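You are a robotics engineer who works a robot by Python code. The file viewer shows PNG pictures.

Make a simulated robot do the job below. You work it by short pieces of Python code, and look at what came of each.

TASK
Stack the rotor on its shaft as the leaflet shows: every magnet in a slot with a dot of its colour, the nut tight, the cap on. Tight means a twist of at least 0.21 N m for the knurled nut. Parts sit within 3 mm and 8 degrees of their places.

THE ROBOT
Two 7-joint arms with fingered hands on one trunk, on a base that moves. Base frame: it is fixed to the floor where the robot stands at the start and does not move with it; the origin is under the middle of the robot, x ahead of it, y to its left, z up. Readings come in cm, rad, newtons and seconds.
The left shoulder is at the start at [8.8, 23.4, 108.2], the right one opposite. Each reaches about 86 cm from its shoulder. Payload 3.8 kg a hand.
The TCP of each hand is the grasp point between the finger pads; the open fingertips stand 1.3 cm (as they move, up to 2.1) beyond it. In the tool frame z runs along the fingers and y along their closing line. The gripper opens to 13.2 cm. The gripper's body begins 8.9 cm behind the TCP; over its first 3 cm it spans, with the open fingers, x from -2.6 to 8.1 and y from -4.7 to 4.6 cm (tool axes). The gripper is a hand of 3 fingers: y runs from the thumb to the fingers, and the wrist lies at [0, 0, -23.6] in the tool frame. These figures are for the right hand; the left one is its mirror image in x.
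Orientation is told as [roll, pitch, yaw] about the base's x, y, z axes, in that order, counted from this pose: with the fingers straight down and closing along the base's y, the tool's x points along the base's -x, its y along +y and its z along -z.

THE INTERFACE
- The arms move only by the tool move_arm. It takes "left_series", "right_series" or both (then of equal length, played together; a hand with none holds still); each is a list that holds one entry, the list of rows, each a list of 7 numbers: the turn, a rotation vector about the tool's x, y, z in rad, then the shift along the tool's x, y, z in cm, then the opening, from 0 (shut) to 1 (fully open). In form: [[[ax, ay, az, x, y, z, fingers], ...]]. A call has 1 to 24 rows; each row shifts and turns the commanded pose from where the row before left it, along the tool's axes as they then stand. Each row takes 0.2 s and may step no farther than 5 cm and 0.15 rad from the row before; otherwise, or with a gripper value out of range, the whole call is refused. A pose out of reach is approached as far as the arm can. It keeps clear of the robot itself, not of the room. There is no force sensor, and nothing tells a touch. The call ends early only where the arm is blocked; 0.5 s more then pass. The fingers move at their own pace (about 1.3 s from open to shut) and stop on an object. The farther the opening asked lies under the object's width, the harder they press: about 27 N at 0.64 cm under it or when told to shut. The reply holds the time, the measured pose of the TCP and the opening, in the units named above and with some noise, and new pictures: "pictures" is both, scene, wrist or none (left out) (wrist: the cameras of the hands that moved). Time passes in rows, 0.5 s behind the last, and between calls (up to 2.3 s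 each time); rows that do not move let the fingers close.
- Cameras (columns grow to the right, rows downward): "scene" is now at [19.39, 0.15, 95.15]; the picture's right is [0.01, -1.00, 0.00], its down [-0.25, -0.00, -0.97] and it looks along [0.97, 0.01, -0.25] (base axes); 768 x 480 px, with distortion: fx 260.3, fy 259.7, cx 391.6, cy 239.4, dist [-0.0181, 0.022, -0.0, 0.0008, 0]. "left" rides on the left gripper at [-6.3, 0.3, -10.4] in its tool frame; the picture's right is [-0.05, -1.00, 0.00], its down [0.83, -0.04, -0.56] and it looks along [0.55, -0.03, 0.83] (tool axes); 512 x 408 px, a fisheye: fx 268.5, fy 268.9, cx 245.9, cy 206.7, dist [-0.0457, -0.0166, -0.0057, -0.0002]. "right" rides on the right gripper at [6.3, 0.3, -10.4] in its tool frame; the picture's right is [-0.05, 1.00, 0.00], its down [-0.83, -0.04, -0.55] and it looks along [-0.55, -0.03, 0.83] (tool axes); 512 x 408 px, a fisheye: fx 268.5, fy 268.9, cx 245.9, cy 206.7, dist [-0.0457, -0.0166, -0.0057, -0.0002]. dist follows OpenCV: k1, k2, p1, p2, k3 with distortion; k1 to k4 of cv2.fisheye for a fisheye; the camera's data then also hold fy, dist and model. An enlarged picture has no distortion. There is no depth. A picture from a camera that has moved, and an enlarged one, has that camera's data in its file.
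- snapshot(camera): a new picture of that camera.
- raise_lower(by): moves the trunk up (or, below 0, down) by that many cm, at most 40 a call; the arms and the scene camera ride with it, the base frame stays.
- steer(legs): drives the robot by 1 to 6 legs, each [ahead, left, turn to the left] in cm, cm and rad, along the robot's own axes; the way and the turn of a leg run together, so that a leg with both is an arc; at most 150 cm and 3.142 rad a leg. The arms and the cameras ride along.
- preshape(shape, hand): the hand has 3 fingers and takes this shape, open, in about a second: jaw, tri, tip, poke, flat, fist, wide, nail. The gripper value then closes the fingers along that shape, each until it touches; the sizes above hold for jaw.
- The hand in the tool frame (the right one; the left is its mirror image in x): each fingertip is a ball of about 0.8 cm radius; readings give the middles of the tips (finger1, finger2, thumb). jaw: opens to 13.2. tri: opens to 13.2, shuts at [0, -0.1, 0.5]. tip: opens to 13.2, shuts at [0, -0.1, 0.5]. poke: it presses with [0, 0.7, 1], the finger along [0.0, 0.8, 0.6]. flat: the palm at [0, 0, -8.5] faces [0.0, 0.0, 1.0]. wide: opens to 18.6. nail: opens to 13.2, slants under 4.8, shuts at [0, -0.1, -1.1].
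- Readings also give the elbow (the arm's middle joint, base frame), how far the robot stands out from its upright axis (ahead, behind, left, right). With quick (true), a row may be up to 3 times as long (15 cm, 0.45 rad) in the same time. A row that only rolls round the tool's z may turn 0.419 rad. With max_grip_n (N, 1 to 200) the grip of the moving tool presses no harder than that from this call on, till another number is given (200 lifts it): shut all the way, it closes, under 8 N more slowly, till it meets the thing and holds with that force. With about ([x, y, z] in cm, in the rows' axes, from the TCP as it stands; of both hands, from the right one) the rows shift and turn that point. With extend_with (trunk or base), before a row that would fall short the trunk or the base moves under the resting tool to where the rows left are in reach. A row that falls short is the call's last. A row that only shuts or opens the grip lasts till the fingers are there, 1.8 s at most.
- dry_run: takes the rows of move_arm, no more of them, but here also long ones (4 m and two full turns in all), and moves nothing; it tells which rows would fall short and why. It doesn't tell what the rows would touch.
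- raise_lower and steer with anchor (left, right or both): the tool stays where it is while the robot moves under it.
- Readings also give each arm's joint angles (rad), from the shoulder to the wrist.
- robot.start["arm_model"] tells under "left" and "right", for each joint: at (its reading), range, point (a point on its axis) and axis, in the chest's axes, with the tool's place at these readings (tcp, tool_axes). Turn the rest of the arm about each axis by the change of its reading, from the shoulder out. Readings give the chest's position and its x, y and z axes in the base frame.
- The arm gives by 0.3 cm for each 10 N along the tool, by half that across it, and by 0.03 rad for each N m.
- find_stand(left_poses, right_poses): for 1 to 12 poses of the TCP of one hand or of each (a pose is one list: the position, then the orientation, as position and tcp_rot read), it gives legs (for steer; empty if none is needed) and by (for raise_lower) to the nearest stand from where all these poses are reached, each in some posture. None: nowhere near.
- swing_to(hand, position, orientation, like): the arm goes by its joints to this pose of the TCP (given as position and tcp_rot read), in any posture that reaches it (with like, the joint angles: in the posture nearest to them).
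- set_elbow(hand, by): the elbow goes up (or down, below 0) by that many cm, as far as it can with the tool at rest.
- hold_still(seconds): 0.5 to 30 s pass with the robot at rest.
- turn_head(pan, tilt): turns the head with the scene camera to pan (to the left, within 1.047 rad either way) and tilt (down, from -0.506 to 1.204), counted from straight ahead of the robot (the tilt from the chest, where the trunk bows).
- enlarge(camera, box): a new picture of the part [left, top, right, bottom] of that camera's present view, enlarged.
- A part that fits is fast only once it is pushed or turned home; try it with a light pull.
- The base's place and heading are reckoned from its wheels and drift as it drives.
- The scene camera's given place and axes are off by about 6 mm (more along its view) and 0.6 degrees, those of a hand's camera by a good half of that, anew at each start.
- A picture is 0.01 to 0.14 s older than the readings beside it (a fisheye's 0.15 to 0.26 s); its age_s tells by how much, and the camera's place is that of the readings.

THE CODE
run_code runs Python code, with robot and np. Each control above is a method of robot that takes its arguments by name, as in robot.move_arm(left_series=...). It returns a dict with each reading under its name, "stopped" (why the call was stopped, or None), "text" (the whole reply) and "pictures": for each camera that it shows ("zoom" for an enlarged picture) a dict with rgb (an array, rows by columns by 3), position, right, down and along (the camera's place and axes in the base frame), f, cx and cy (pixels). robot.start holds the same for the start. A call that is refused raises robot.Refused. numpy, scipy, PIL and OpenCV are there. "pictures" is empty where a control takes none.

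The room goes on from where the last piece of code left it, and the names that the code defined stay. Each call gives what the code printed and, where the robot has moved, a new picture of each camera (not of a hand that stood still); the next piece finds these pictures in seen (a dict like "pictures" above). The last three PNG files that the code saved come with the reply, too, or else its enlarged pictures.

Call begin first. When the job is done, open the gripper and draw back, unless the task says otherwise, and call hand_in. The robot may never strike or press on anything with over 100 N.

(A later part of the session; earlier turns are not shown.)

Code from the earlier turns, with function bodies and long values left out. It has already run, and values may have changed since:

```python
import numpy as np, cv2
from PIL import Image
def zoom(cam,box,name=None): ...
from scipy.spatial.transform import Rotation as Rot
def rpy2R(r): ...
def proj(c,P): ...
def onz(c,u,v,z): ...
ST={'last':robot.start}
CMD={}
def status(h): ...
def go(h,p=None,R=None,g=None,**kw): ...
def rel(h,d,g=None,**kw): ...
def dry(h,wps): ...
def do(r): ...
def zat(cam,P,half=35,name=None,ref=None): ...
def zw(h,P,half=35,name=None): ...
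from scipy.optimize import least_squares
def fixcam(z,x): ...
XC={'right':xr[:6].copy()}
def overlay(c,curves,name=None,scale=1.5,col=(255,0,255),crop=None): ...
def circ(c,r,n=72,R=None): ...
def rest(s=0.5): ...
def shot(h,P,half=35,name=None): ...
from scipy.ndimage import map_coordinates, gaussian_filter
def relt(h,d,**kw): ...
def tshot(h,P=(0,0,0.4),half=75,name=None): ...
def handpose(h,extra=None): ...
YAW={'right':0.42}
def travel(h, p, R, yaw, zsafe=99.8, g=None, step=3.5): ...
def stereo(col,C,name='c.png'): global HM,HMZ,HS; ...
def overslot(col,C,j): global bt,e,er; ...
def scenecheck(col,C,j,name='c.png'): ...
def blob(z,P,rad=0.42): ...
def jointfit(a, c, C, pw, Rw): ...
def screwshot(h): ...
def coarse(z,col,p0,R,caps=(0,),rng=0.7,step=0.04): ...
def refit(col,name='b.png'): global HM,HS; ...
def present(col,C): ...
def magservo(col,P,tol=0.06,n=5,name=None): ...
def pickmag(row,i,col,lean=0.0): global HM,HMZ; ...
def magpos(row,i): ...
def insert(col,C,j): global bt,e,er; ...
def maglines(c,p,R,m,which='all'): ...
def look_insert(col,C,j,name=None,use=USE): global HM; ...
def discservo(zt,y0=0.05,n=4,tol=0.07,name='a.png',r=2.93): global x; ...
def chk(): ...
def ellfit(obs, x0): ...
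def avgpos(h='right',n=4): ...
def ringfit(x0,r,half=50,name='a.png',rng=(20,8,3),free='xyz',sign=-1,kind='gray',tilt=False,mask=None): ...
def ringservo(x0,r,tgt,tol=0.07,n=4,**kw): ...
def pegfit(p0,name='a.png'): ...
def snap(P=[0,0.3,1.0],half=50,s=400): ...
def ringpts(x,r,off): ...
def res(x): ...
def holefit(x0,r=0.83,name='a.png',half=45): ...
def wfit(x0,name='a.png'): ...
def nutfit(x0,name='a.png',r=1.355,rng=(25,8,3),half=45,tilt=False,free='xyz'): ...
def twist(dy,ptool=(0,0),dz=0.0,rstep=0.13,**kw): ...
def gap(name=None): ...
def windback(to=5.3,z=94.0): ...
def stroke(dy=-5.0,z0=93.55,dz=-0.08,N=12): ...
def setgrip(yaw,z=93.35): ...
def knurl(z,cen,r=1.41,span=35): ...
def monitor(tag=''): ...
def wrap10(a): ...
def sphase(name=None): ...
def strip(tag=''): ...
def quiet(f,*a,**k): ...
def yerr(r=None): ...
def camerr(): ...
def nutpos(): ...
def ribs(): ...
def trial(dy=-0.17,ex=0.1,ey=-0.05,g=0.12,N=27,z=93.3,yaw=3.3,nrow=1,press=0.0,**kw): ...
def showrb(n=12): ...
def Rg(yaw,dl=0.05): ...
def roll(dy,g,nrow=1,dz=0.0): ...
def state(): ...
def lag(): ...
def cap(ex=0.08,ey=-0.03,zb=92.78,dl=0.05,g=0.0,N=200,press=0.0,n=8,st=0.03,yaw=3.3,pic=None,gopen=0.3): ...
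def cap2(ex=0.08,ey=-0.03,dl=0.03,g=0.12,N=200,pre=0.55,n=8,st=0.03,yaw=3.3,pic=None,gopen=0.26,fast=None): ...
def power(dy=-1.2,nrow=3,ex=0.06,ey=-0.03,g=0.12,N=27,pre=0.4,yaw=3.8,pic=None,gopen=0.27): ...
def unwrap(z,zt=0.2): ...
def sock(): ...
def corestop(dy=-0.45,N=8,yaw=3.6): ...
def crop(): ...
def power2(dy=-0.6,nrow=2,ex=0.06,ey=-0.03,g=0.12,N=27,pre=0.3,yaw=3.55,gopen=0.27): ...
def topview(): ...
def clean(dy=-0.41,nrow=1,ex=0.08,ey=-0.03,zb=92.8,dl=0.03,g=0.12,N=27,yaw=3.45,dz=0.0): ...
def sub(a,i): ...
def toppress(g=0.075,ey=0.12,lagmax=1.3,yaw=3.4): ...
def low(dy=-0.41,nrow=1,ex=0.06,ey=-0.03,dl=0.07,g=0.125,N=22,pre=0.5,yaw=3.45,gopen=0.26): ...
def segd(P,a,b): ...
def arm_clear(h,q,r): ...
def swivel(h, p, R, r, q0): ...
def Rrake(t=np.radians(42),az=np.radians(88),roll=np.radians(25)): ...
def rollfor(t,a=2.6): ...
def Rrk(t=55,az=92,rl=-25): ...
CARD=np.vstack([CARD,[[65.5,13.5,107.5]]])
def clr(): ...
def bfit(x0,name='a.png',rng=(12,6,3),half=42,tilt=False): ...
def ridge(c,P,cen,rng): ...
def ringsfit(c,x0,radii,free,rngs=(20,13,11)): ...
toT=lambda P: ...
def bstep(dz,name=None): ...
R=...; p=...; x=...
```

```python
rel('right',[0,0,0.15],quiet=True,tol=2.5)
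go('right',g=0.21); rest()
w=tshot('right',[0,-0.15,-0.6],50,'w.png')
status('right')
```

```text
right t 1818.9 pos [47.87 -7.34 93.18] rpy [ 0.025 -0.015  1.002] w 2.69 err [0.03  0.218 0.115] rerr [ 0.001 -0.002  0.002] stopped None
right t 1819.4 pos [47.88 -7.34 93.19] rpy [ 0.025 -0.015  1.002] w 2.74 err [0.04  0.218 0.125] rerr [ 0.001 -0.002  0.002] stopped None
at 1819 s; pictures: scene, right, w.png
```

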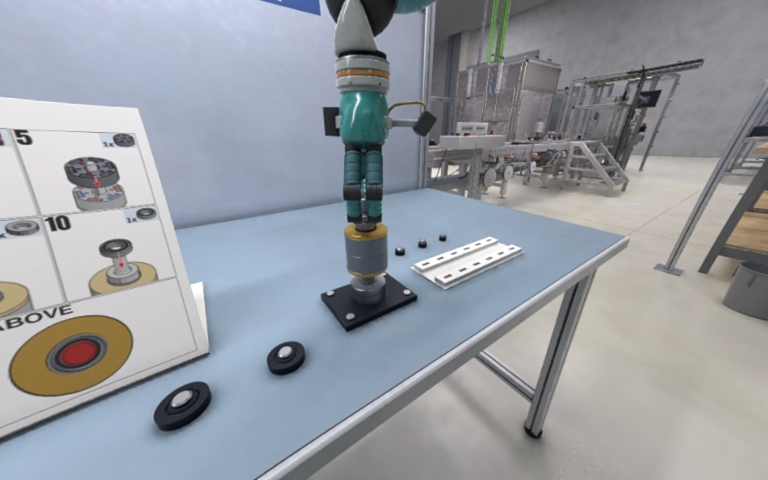

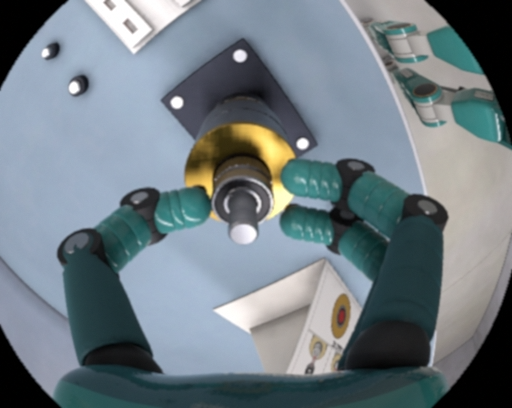

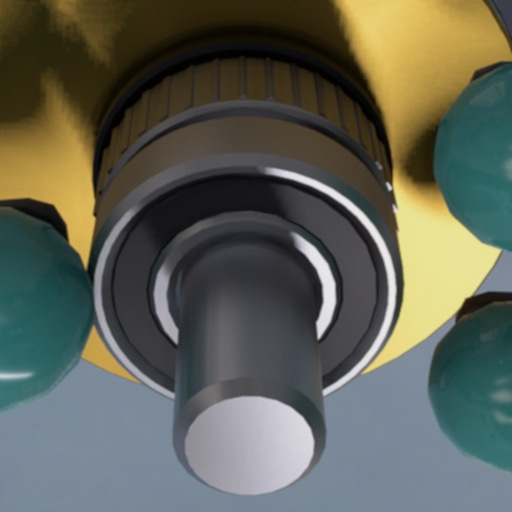

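```python
go('right',g=0.28); 
rel('right',[0,0,2],step=0.8,quiet=True); rel('right',[0,0,5]); rest()
s=zat('scene',[48.35,-7.41,94.0],16,'s.png')
w=zw('right',[48.37,-7.4,94],40,'w.png')
```

```text
right t 1820.3 pos [47.87 -7.34 93.19] rpy [ 0.025 -0.015  1.002] w 3.58 err [0.03  0.218 0.125] rerr [ 0.001 -0.002  0.002] stopped None
right t 1822.0 pos [ 47.95  -7.57 100.11] rpy [ 0.025 -0.015  1.002] w 3.59 err [ 0.11  -0.012  0.045] rerr [ 0.001 -0.002  0.002] stopped None
at 1822 s; pictures: scene, right, s.png, w.png
```

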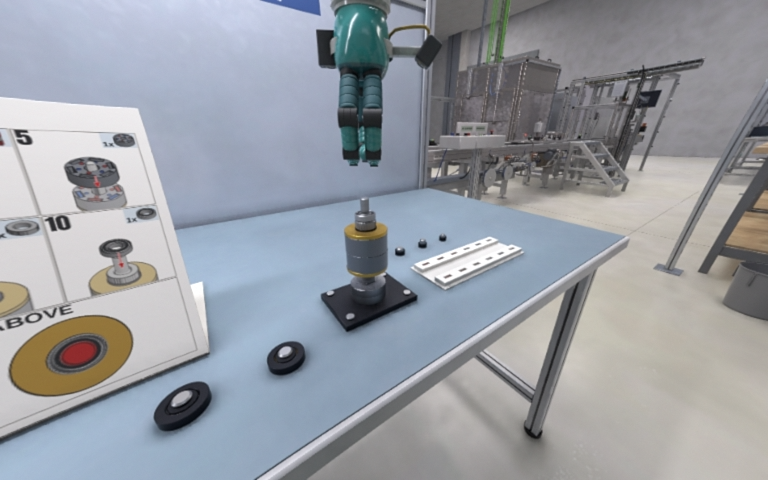

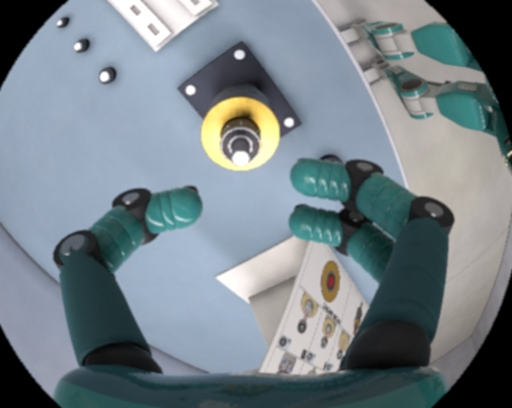

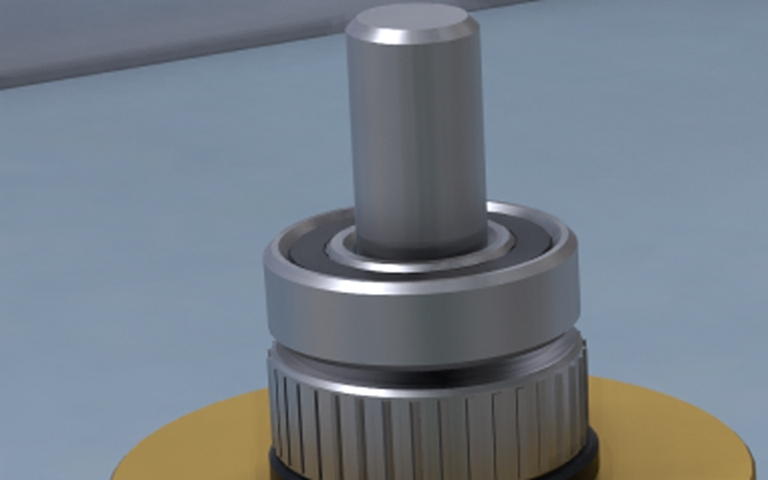

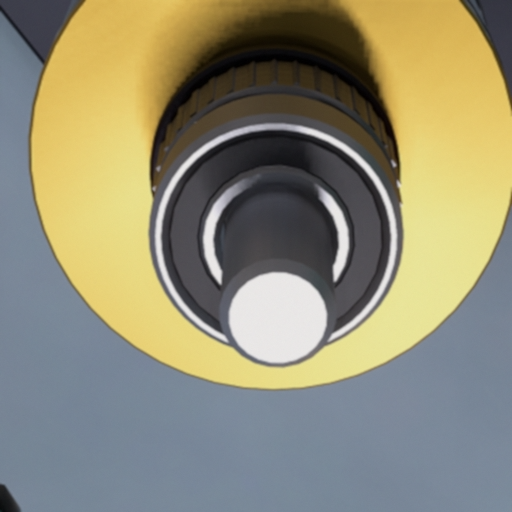

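```python
r=do(robot.turn_head(pan=0.3,tilt=0.4))
c=robot.snapshot(camera='scene')['pictures']['scene']
Image.fromarray(c['rgb']).save('a.png')
z=zat('scene',[41.5,30.7,81],20,'cap.png')
print(proj(c,[41.5,30.7,81]))
```

```text
[[335.686 336.731]]
at 1824 s; pictures: scene, a.png, cap.png
```

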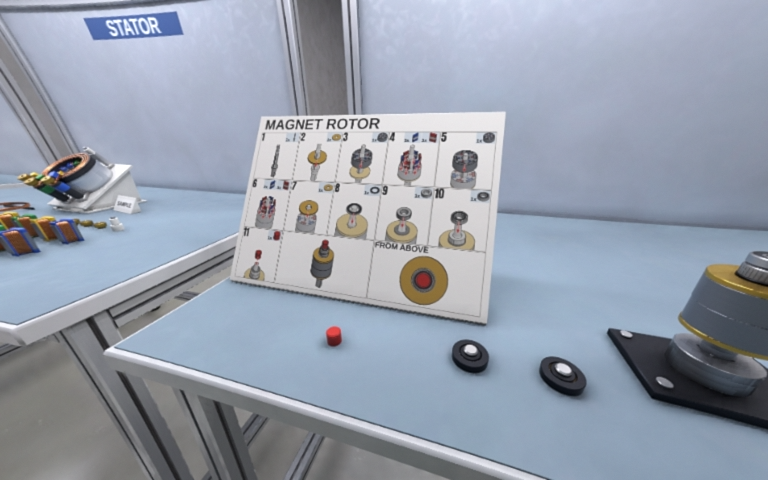

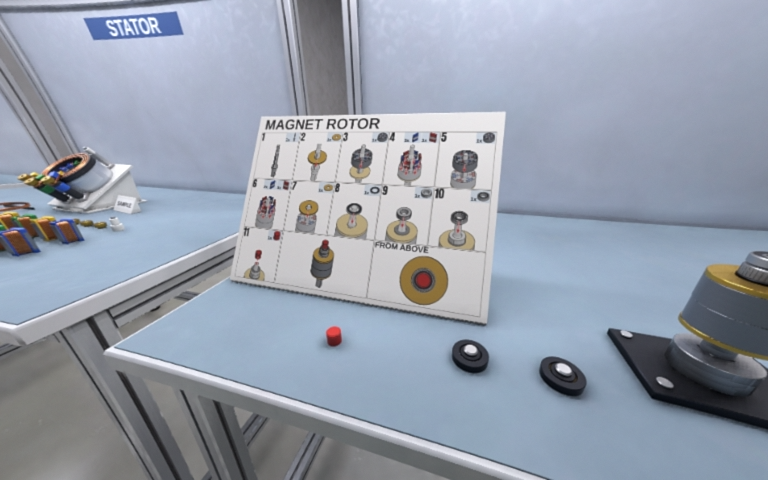

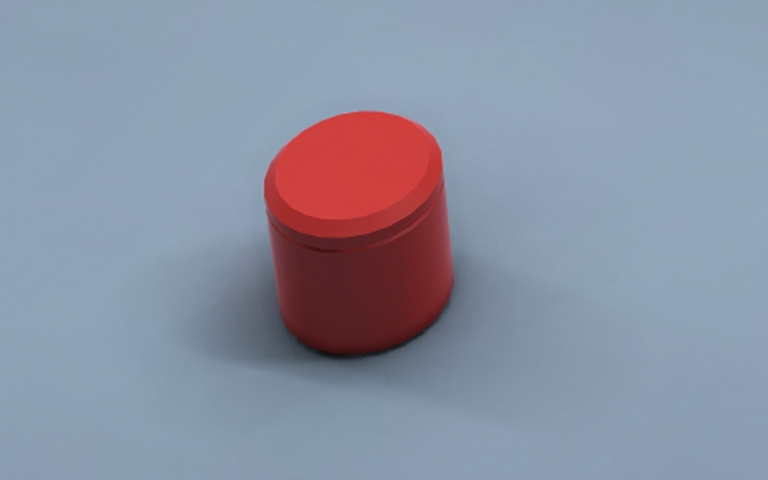

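```python
a=zoom('scene',[236,222,356,297],'l1.png')
b=zoom('scene',[296,232,352,267],'l2.png')
zc=fixcam(z,XC['scene'])
print(onz(zc,353,166,81.8),onz(zc,366,300,80.0))
print(ST['last']['text'])
```

```text
[41.826 31.441 81.8  ] [41.865 31.489 80.   ]
t: 1824.1
left_position: [22.08, 50.43, 110.06]
left_tcp_rot: [0.006, 0.006, 0.883]
left_width: 5.28
left_shape: jaw
left_fingertips: [[-1.23, 3.32, 0.42], [1.26, 3.43, 0.54], [0.05, -3.51, 0.4]]
left_joint angles: [1.199, 2.428, -0.642, 2.419, -0.808, 1.461, -0.175]
left_elbow: [-4.84, 63.47, 134.91]
right_position: [47.95, -7.56, 100.07]
right_tcp_rot: [0.025, -0.015, 1.002]
right_width: 3.59
right_shape: nail
right_fingertips: [[1.24, 2.52, -1.05], [-1.16, 2.61, -1.12], [0.0, -2.79, -1.23]]
right_joint angles: [2.107, 1.19, -1.817, 1.747, -1.168, 1.299, 1.421]
right_elbow: [27.13, -28.15, 130.05]
trunk travel left (down, up): [-45.7, 2.5]
robot x, y, heading: [-0.3, 14.52, -0.017]
stands out: [55.5, 28.0, 56.6, 50.2]
chest position: [0.06, 14.59, 116.18]
chest axes: [[0.9721, -0.0131, -0.234], [0.0135, 0.9999, 0.0], [0.234, -0.0031, 0.9722]]
head pan, tilt: [0.298, 0.398]
at 1824 s; pictures: l1.png, l2.png
```

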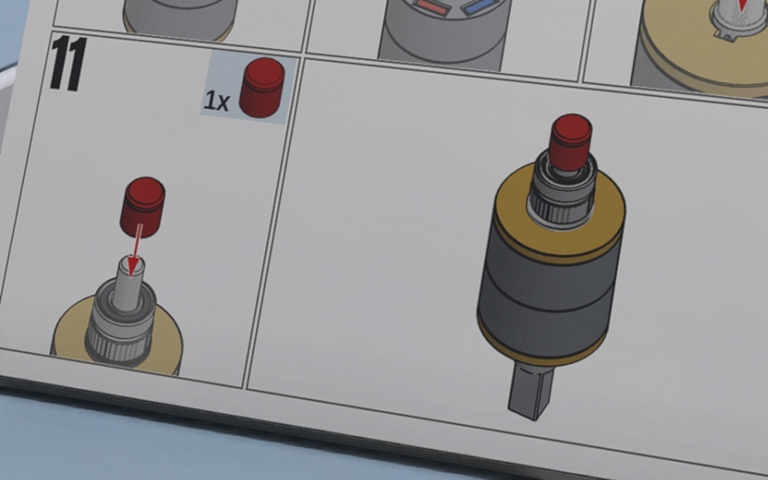

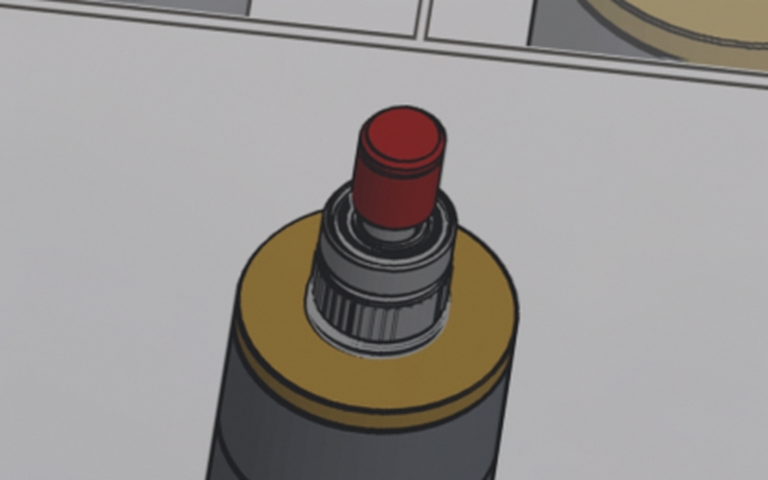

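```python
print(CARD.min(0),CARD.max(0),CARD.shape)
lo=CARD[CARD[:,2]<81.5]; print(lo[::max(1,len(lo)//8)])
CAP=np.array([41.85,31.45,80.0])
rel('right',[0,0,2],quiet=True)
do(robot.preshape(shape='jaw',hand='right')); CMD['right']['g']=1
go('right',g=0.35)
dry('right',[([42,5,102],rpy2R([0,0,1.0]),None),([41.85,31.45,100],rpy2R([0,0,0.8]),None),([41.85,31.45,81.6],rpy2R([0,0,0.8]),None)])
```

```text
[49.8 13.  80. ] [ 67.5  56.  107.5] (1001, 3)
[[49.8   13.    80.   ]
 [50.476 18.513 81.271]
 [49.8   25.128 80.   ]
 [50.476 30.641 81.271]
 [49.8   37.256 80.   ]
 [50.476 42.769 81.271]
 [49.8   49.385 80.   ]
 [50.476 54.897 81.271]]
right t 1828.0 pos [ 47.83  -7.34 101.95] rpy [ 0.025 -0.015  1.002] w 4.55 err [-0.01   0.218 -0.115] rerr [ 0.001 -0.002  0.002] stopped None
every row is in reach
right fingertips at the last pose, as now bent (base frame): [[39.1, 32.7, 81.1], [40.7, 34.4, 81.1], [44.3, 29.3, 81.2]]
at 1828 s; pictures: scene, right
```

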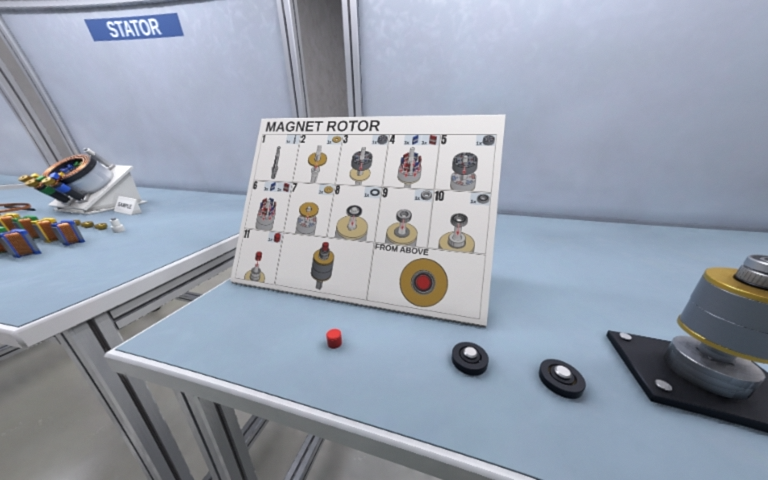

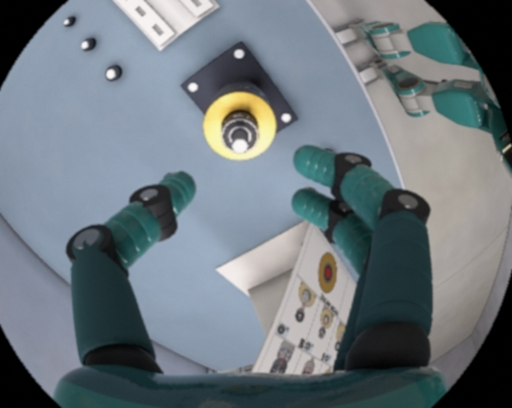

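```python
go('right',[42,5,102],rpy2R([0,0,1.0]),step=3,quiet=True); clr()
go('right',[41.85,18,101],rpy2R([0,0,0.9]),step=3,quiet=True); clr()
go('right',[41.85,31.45,98],rpy2R([0,0,0.8]),step=3,quiet=True); clr(); YAW['right']=0.8
go('right',[41.85,31.45,90],step=3,quiet=True); clr(); rest()
c1=shot('right',CAP+[0,0,1],30,'c1.png')
```

```text
TCP [ 42.02   5.22 102.02] card 30.1 22.4 rotor 32.4 elbow [29.43, -20.71, 133.97] q7 1.789
TCP [ 41.8   18.1  101.06] card 28.5 20.6 rotor 36.0 elbow [33.05, -8.93, 133.24] q7 2.011
TCP [42.14 31.62 98.  ] card 26.5 19.1 rotor 37.3 elbow [31.87, 4.32, 128.43] q7 2.075
TCP [41.89 31.55 90.26] card 22.9 15.5 rotor 33.6 elbow [32.94, 5.3, 124.34] q7 2.105
at 1834 s; pictures: scene, right, c1.png
```

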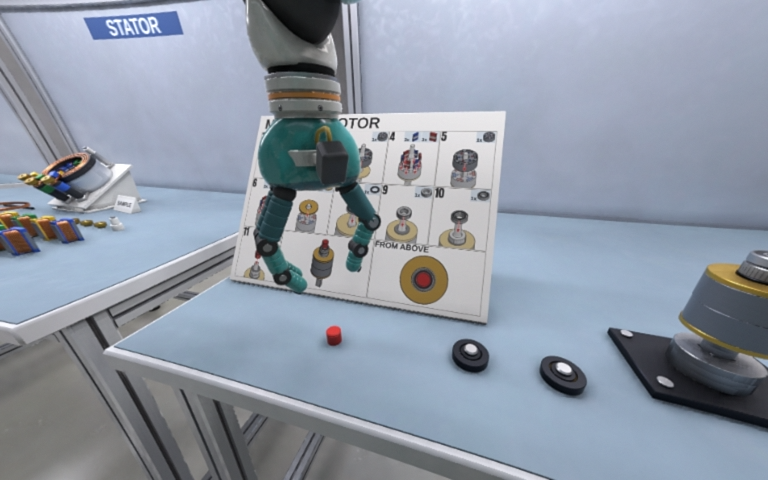

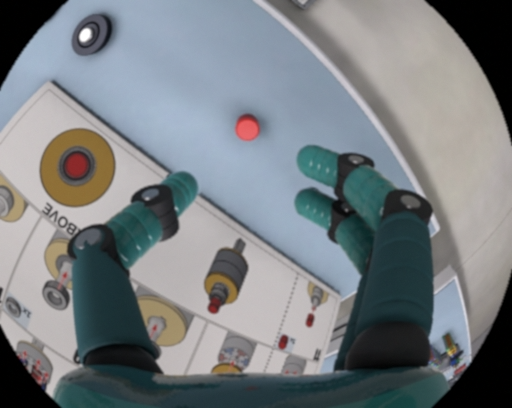

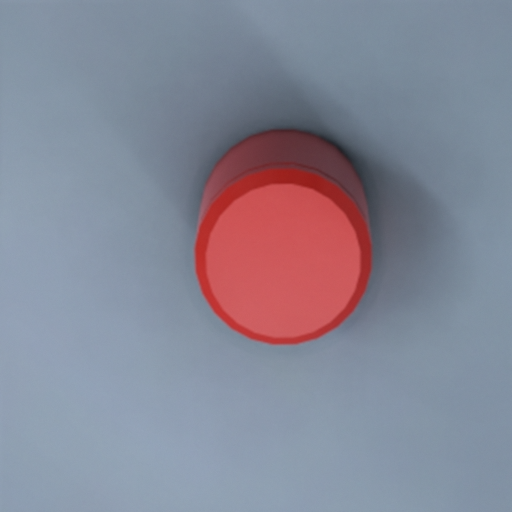

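```python
p0=onz(c1,283,261,81.8); print(p0)
go('right',[p0[0],p0[1],85.5],step=2,quiet=True); rest()
c2=shot('right',[p0[0],p0[1],81],30,'c2.png'); status('right')
def redmask(c):
    im=c['rgb'].astype(float); q=(im[...,0]-0.5*(im[...,1]+im[...,2]))/(im.sum(2)/3+20)
    return gaussian_filter(q,0.7)
def contour(c,th=0.12):
    q=redmask(c); m=(cv2.resize(q,None,fx=3,fy=3,interpolation=cv2.INTER_LINEAR)>th).astype(np.uint8)
    cs,_=cv2.findContours(m,cv2.RETR_EXTERNAL,cv2.CHAIN_APPROX_NONE); k=max(cs,key=cv2.contourArea)[:,0,:].astype(float)
    return ((k+0.5)/3-0.5)[::9]
def capcirc(x,r,h,ch=0.1):
    # x: bottom centre, tilt rx, ry ; s: +1 world (up), -1 tool
    R=Rot.from_rotvec([x[3],x[4],0]).as_matrix(); up=R[:,2]*np.sign(h); H=abs(h); b=np.array(x[:3])
    return [circ(b,r-0.04,48,R),circ(b+up*0.04,r,48,R),circ(b+up*(H-ch),r,48,R),circ(b+up*H,r-ch,48,R)]
def silres(c,pts,curves):
    uv=np.concatenate([proj(c,k) for k in curves]).astype(np.float32); hull=cv2.convexHull(uv)
    return np.array([cv2.pointPolygonTest(hull,(float(a),float(b)),True) for a,b in pts])
cs=[c1,c2,zc]; ks=[contour(c) for c in cs]
def res(y):
    o=[]
    for i,(c,k) in enumerate(zip(cs,ks)):
        o.append(silres(c,k,capcirc([y[2+2*i],y[3+2*i],80,0,0],y[0],y[1])))
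    return np.concatenate(o)
s=least_squares(res,np.r_[0.9,1.8,p0[:2],p0[:2],CAP[:2]],loss='soft_l1',diff_step=1e-4,x_scale=0.1); print(s.x,np.median(np.abs(s.fun)))
y=s.x
for i,c in enumerate(cs): overlay(c,capcirc([y[2+2*i],y[3+2*i],80,0,0],y[0],y[1]),'o%d.png'%i)
```

```text
[41.917 31.477 81.8  ]
right t 1835.5 pos [41.99 31.59 85.33] rpy [-0.003  0.003  0.798] w 4.67 err [ 0.073  0.113 -0.17 ] rerr [-0.004 -0.    -0.002] stopped None
[ 0.905  1.672 41.95  31.507 41.884 31.441 41.974 31.539] 0.35620507158713355
at 1835 s; pictures: scene, right, o0.png, o1.png, o2.png
```

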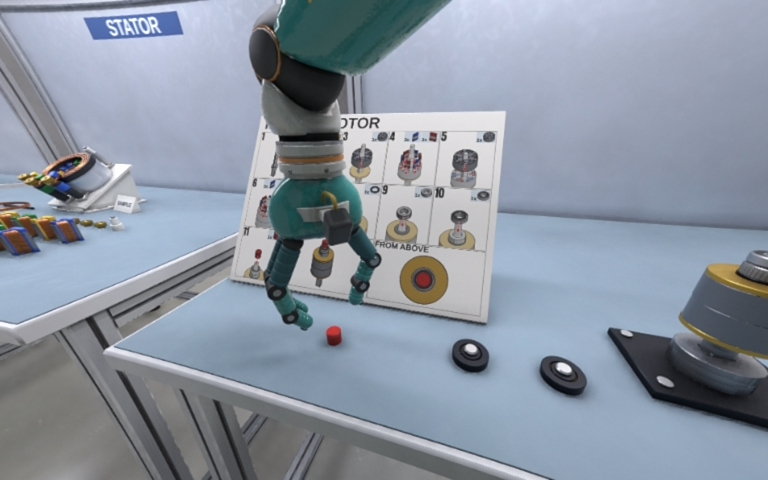

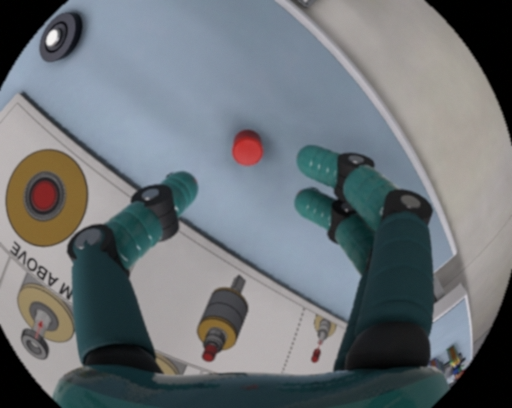

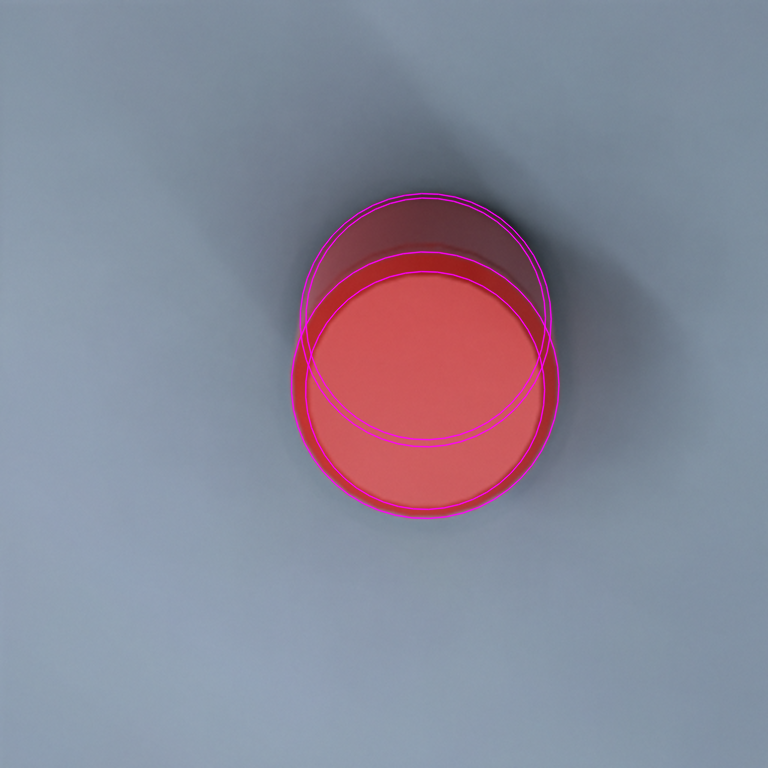

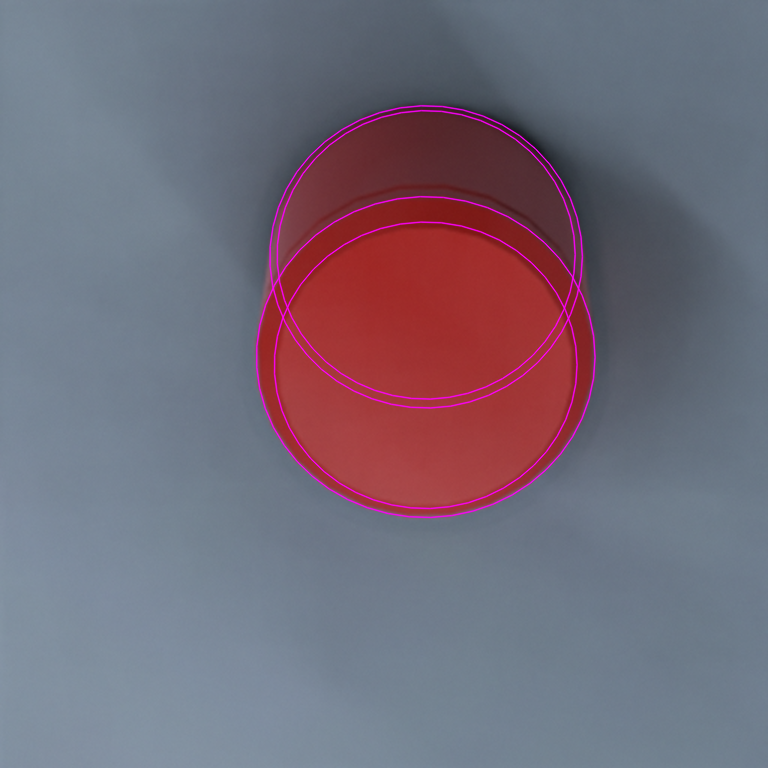

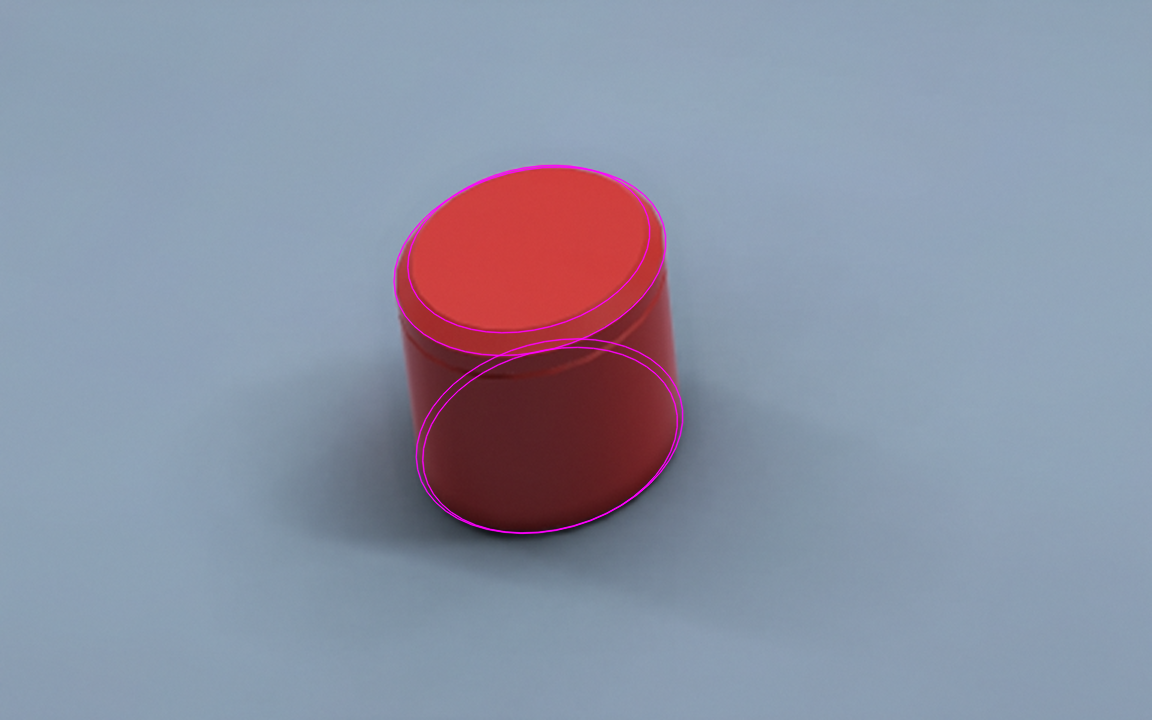

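```python
CAP=np.array([41.91,31.47,80.0]); CR,CH=0.9,1.69
def capfit(c,x0,free=(0,1,2),name=None,th=0.12):
    k=contour(c,th); x=np.array(x0,float); free=list(free)
    # drop outline points that border on the fingers
    im=c['rgb'].astype(float); teal=((im[...,1]-im[...,0]>22)&(im[...,1]>im[...,2]-8))|(im.max(2)<38)
    teal=cv2.dilate(teal.astype(np.uint8),np.ones((13,13),np.uint8))>0
    k=np.array([q for q in k if not teal[int(np.clip(q[1],0,im.shape[0]-1)),int(np.clip(q[0],0,im.shape[1]-1))]])
    def res(y):
        xx=x.copy(); xx[free]=y; return silres(c,k,capcirc(xx,CR,-CH,0.12))
    from scipy.optimize import least_squares as ls
    def jac(y):
        return np.stack([(res(y+e*2e-3)-res(y-e*2e-3))/4e-3 for e in np.eye(len(y))],1)
    s=ls(res,x[free],jac=jac,loss='soft_l1'); s=ls(res,s.x,jac=jac,loss='cauchy',f_scale=0.8); x[free]=s.x
    print('cap bottom',x,len(k),round(float(np.median(np.abs(s.fun))),2))
    if name: overlay(c,capcirc(x,CR,-CH,0.12),name)
    return x
Rg=rpy2R([0,0,0.8])
pg=CAP+[0,0,1.55]-Rg@np.array([0,0.15,0])
go('right',pg+[0,0,0.9],Rg,0.27,step=1.5,quiet=True); rest(); status('right')
w=tshot('right',[0,0.15,1.5],36)
xc=capfit(w,[0,0.15,2.45,0,0],name='w.png')
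print(ST['last']['right_fingertips'])
```

```text
right t 1837.0 pos [42.19 31.51 82.42] rpy [-0.003  0.003  0.798] w 3.69 err [ 0.172  0.145 -0.03 ] rerr [-0.004 -0.    -0.002] stopped None
cap bottom [0.3   0.232 2.332 0.    0.   ] 254 0.35
[[1.12, 2.61, 0.53], [-1.15, 2.61, 0.42], [0.01, -2.66, 0.48]]
at 1837 s; pictures: scene, right, w.png
```

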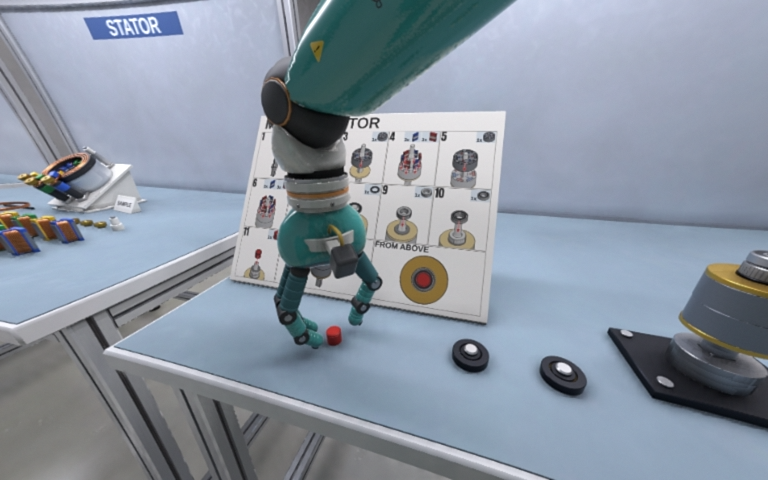

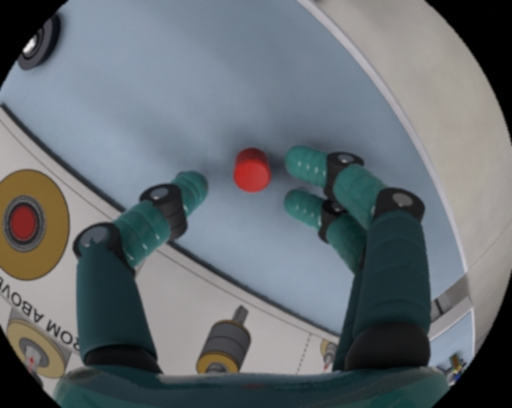

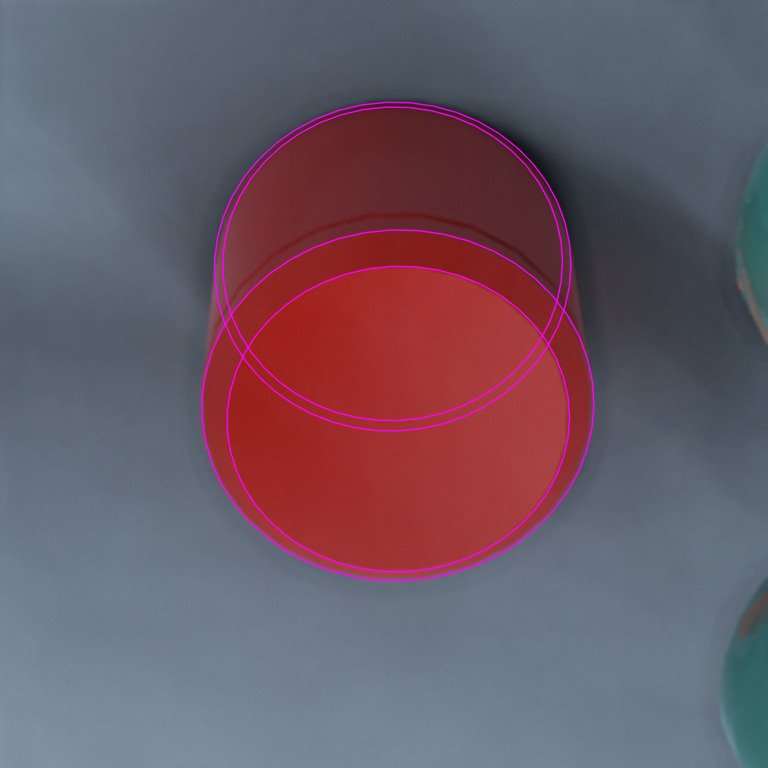

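```python
relt('right',[0.27,0.05,0.8],quiet=True); go('right',g=0.17,quiet=True); rest(); status('right')
w=tshot('right',[0,0.15,0.7],40)
xc=capfit(w,[0,0.15,1.55,0,0],name='w.png')
print(ST['last']['right_fingertips'])
```

```text
right t 1839.4 pos [41.93 31.38 81.62] rpy [-0.003  0.003  0.798] w 2.11 err [ 0.136  0.173 -0.03 ] rerr [-0.004 -0.    -0.002] stopped None
cap bottom [0.101 0.18  1.521 0.    0.   ] 188 0.27
[[1.26, 2.04, 0.64], [-1.22, 1.96, 0.64], [-0.05, -1.95, 0.38]]
at 1839 s; pictures: scene, right, w.png
```

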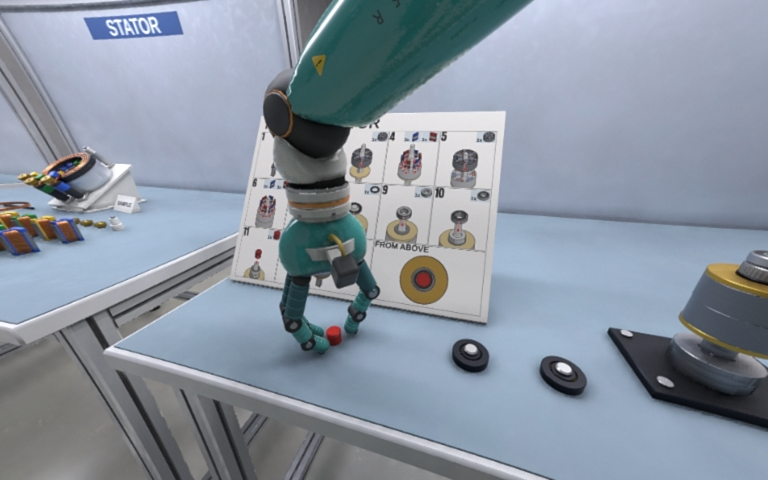

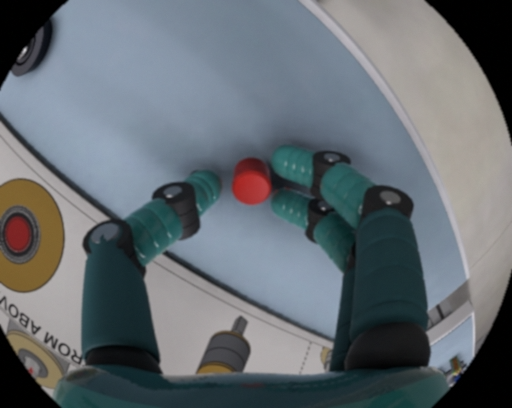

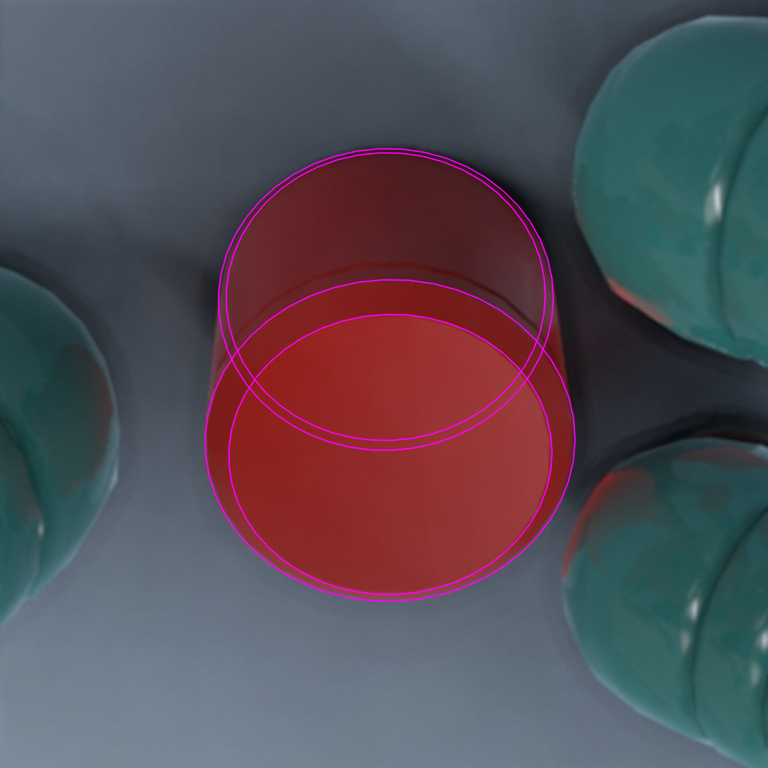

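```python
relt('right',[0.08,0.0,0.0],quiet=True); rest()
go('right',g=0,max_grip_n=5); rest(1.0); status('right')
w=tshot('right',[0,0.15,0.7],40)
xc=capfit(w,[0,0.15,1.55,0,0],name='w.png')
xc=capfit(w,xc,free=(0,1,2,3,4),name='w.png')
print(ST['last']['right_fingertips'])
s=zat('scene',CAP+[0,0,1],16,'s.png')
```

```text
right t 1841.6 pos [41.86 31.17 81.6 ] rpy [-0.003  0.003  0.798] w 0.95 err [ 0.122  0.021 -0.05 ] rerr [-0.004 -0.    -0.002] stopped None
right t 1842.6 pos [41.86 31.17 81.6 ] rpy [-0.003  0.003  0.798] w 0.94 err [ 0.122  0.021 -0.05 ] rerr [-0.004 -0.    -0.002] stopped None
cap bottom [0.553 0.324 0.519 0.    0.   ] 124 8.99
cap bottom [ 0.799  0.151 -0.515  0.034 -0.406] 124 1.0
[[1.28, 1.23, 0.53], [-1.14, 1.16, 0.52], [-0.01, -1.36, 0.34]]
at 1843 s; pictures: scene, right, w.png, s.png
```

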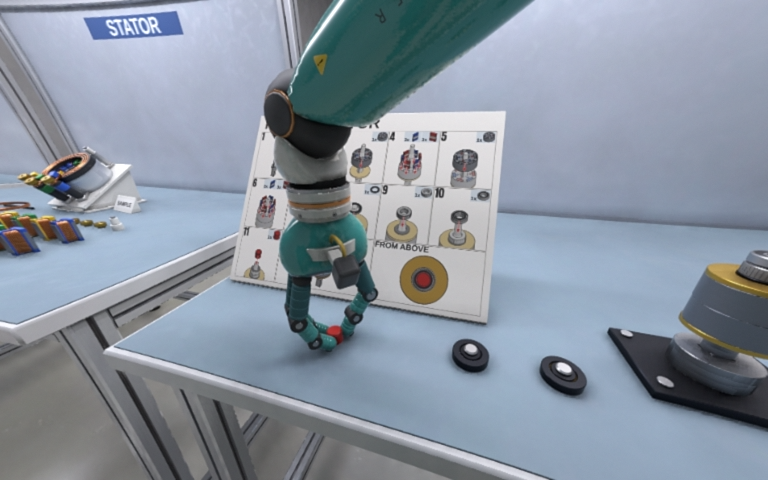

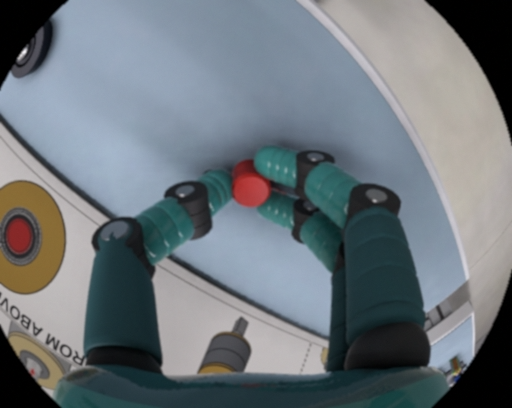

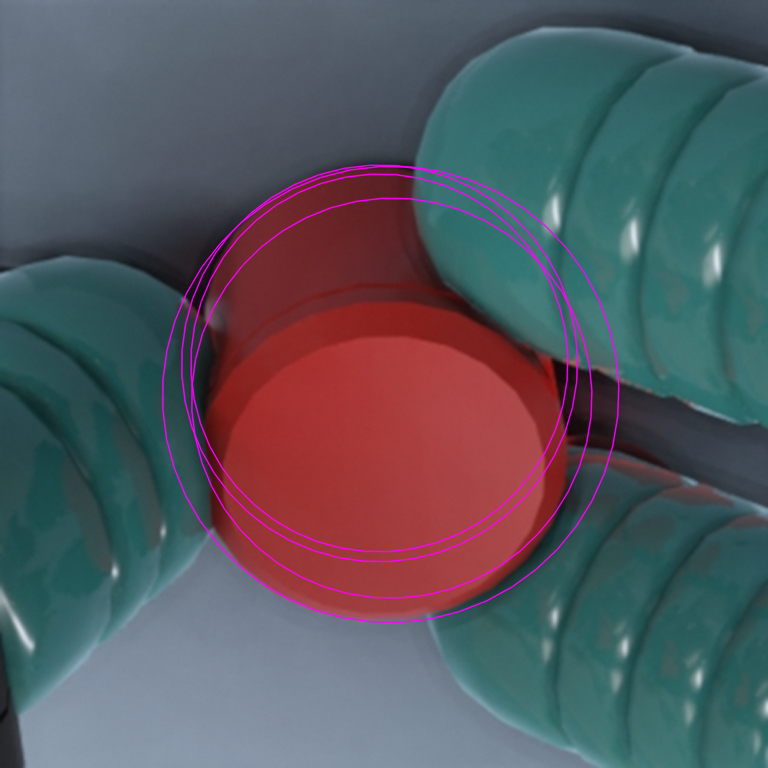

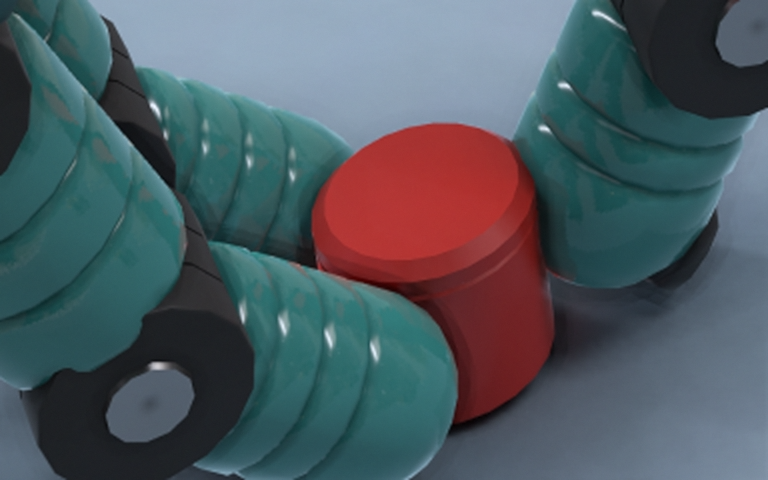

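```python
rel('right',[0,0,2.4],step=0.8,quiet=True); rest()
def capfit2(c,x0,free=(0,1,2,3,4),name=None,rngs=(14,7,4),quiet=False):
    im=c['rgb'].astype(float); red=gaussian_filter(im[...,0],0.9); rq=redmask(c)
    teal=((im[...,1]-im[...,0]>15)&(im[...,1]>im[...,2]-8))
    teal=cv2.dilate(teal.astype(np.uint8),np.ones((15,15),np.uint8))>0
    gb=gaussian_filter(im.sum(2)/3,0.9)
    x=np.array(x0,float); free=list(free)
    def curves(x):
        R=Rot.from_rotvec([x[3],x[4],0]).as_matrix(); up=-R[:,2]; b=np.array(x[:3])
        return [circ(b+up*CH,CR-0.12,120,R)[:-1],circ(b+up*(CH-0.12),CR,120,R)[:-1],circ(b+up*0.03,CR,120,R)[:-1]]
    ang=np.linspace(0,2*np.pi,121)[:-1]
    for rg in rngs:
        E=[]
        for k,P in enumerate(curves(x)):
            uv=proj(c,P); t=np.roll(uv,-1,0)-np.roll(uv,1,0); n=np.stack([t[:,1],-t[:,0]],1); n/=np.linalg.norm(n,axis=1,keepdims=True)
            n*=np.sign(((uv-uv.mean(0))*n).sum(1,keepdims=True)); s=np.arange(-rg,rg+.01,0.25); e=[]
            for i in range(120):
                ca=np.cos(ang[i])
                if k==0: ch,mg=gb,0.8
                elif k==1:
                    if ca>-0.3: continue
                    ch,mg=rq*100,3
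                else:
                    if ca<0.5: continue
                    ch,mg=rq*100,3
                q=uv[i]+s[:,None]*n[i]
                if q.min()<1 or q.max()>510 or teal[int(uv[i,1]),int(uv[i,0])]: continue
                pr=map_coordinates(ch,[q[:,1],q[:,0]],order=1); d=-gaussian_filter(np.gradient(pr,0.25),2); j=d.argmax()
                if k==0 and map_coordinates(rq,[q[-1:,1],q[-1:,0]],order=1)[0]<0.4 and rg>5: continue
                if k>0:
                    hi,lo=pr[:4].mean(),pr[-4:].mean()
                    if not (hi>20 and lo<5): continue
                    j=np.argmin(np.abs(pr-12)); e.append((i,q[j],n[i])); continue
                if d[j]>mg and 1<j<len(s)-2: e.append((i,q[j],n[i]))
            E.append(e)
        def res(y):
            xx=x.copy(); xx[free]=y; o=[]
            for P,e in zip(curves(xx),E):
                uv=proj(c,P); o+=[(uv[i]-q)@n for i,q,n in e]
            return np.array(o)
        s=least_squares(res,x[free],loss='cauchy',f_scale=max(0.6,rg/6)); x[free]=s.x
    if not quiet: print('cap',x,[len(e) for e in E],round(float(np.median(np.abs(s.fun))),2))
    if name: overlay(c,[np.r_[P,P[:1]] for P in curves(x)],name)
    return x
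xa=capfit2(w,[0.0,0.15,1.52,0,0],free=(0,1,2))
xa=capfit2(w,xa,rngs=(5,4))
w2=tshot('right',[0,0.15,0.7],40)
xc=capfit2(w2,xa,name='w.png')
s=zat('scene',CAP+[0,0,3.4],16,'s.png'); status('right')
```

```text
cap [0.013 0.145 1.472 0.    0.   ] [80, 25, 15] 0.59
cap [0.025 0.096 1.477 0.029 0.009] [82, 25, 24] 0.24
cap [0.002 0.104 1.504 0.025 0.004] [81, 25, 24] 0.25
right t 1844.2 pos [41.87 31.22 84.07] rpy [-0.003  0.003  0.798] w 0.94 err [0.132 0.071 0.02 ] rerr [-0.004 -0.    -0.002] stopped None
at 1844 s; pictures: scene, right, w.png, s.png
```

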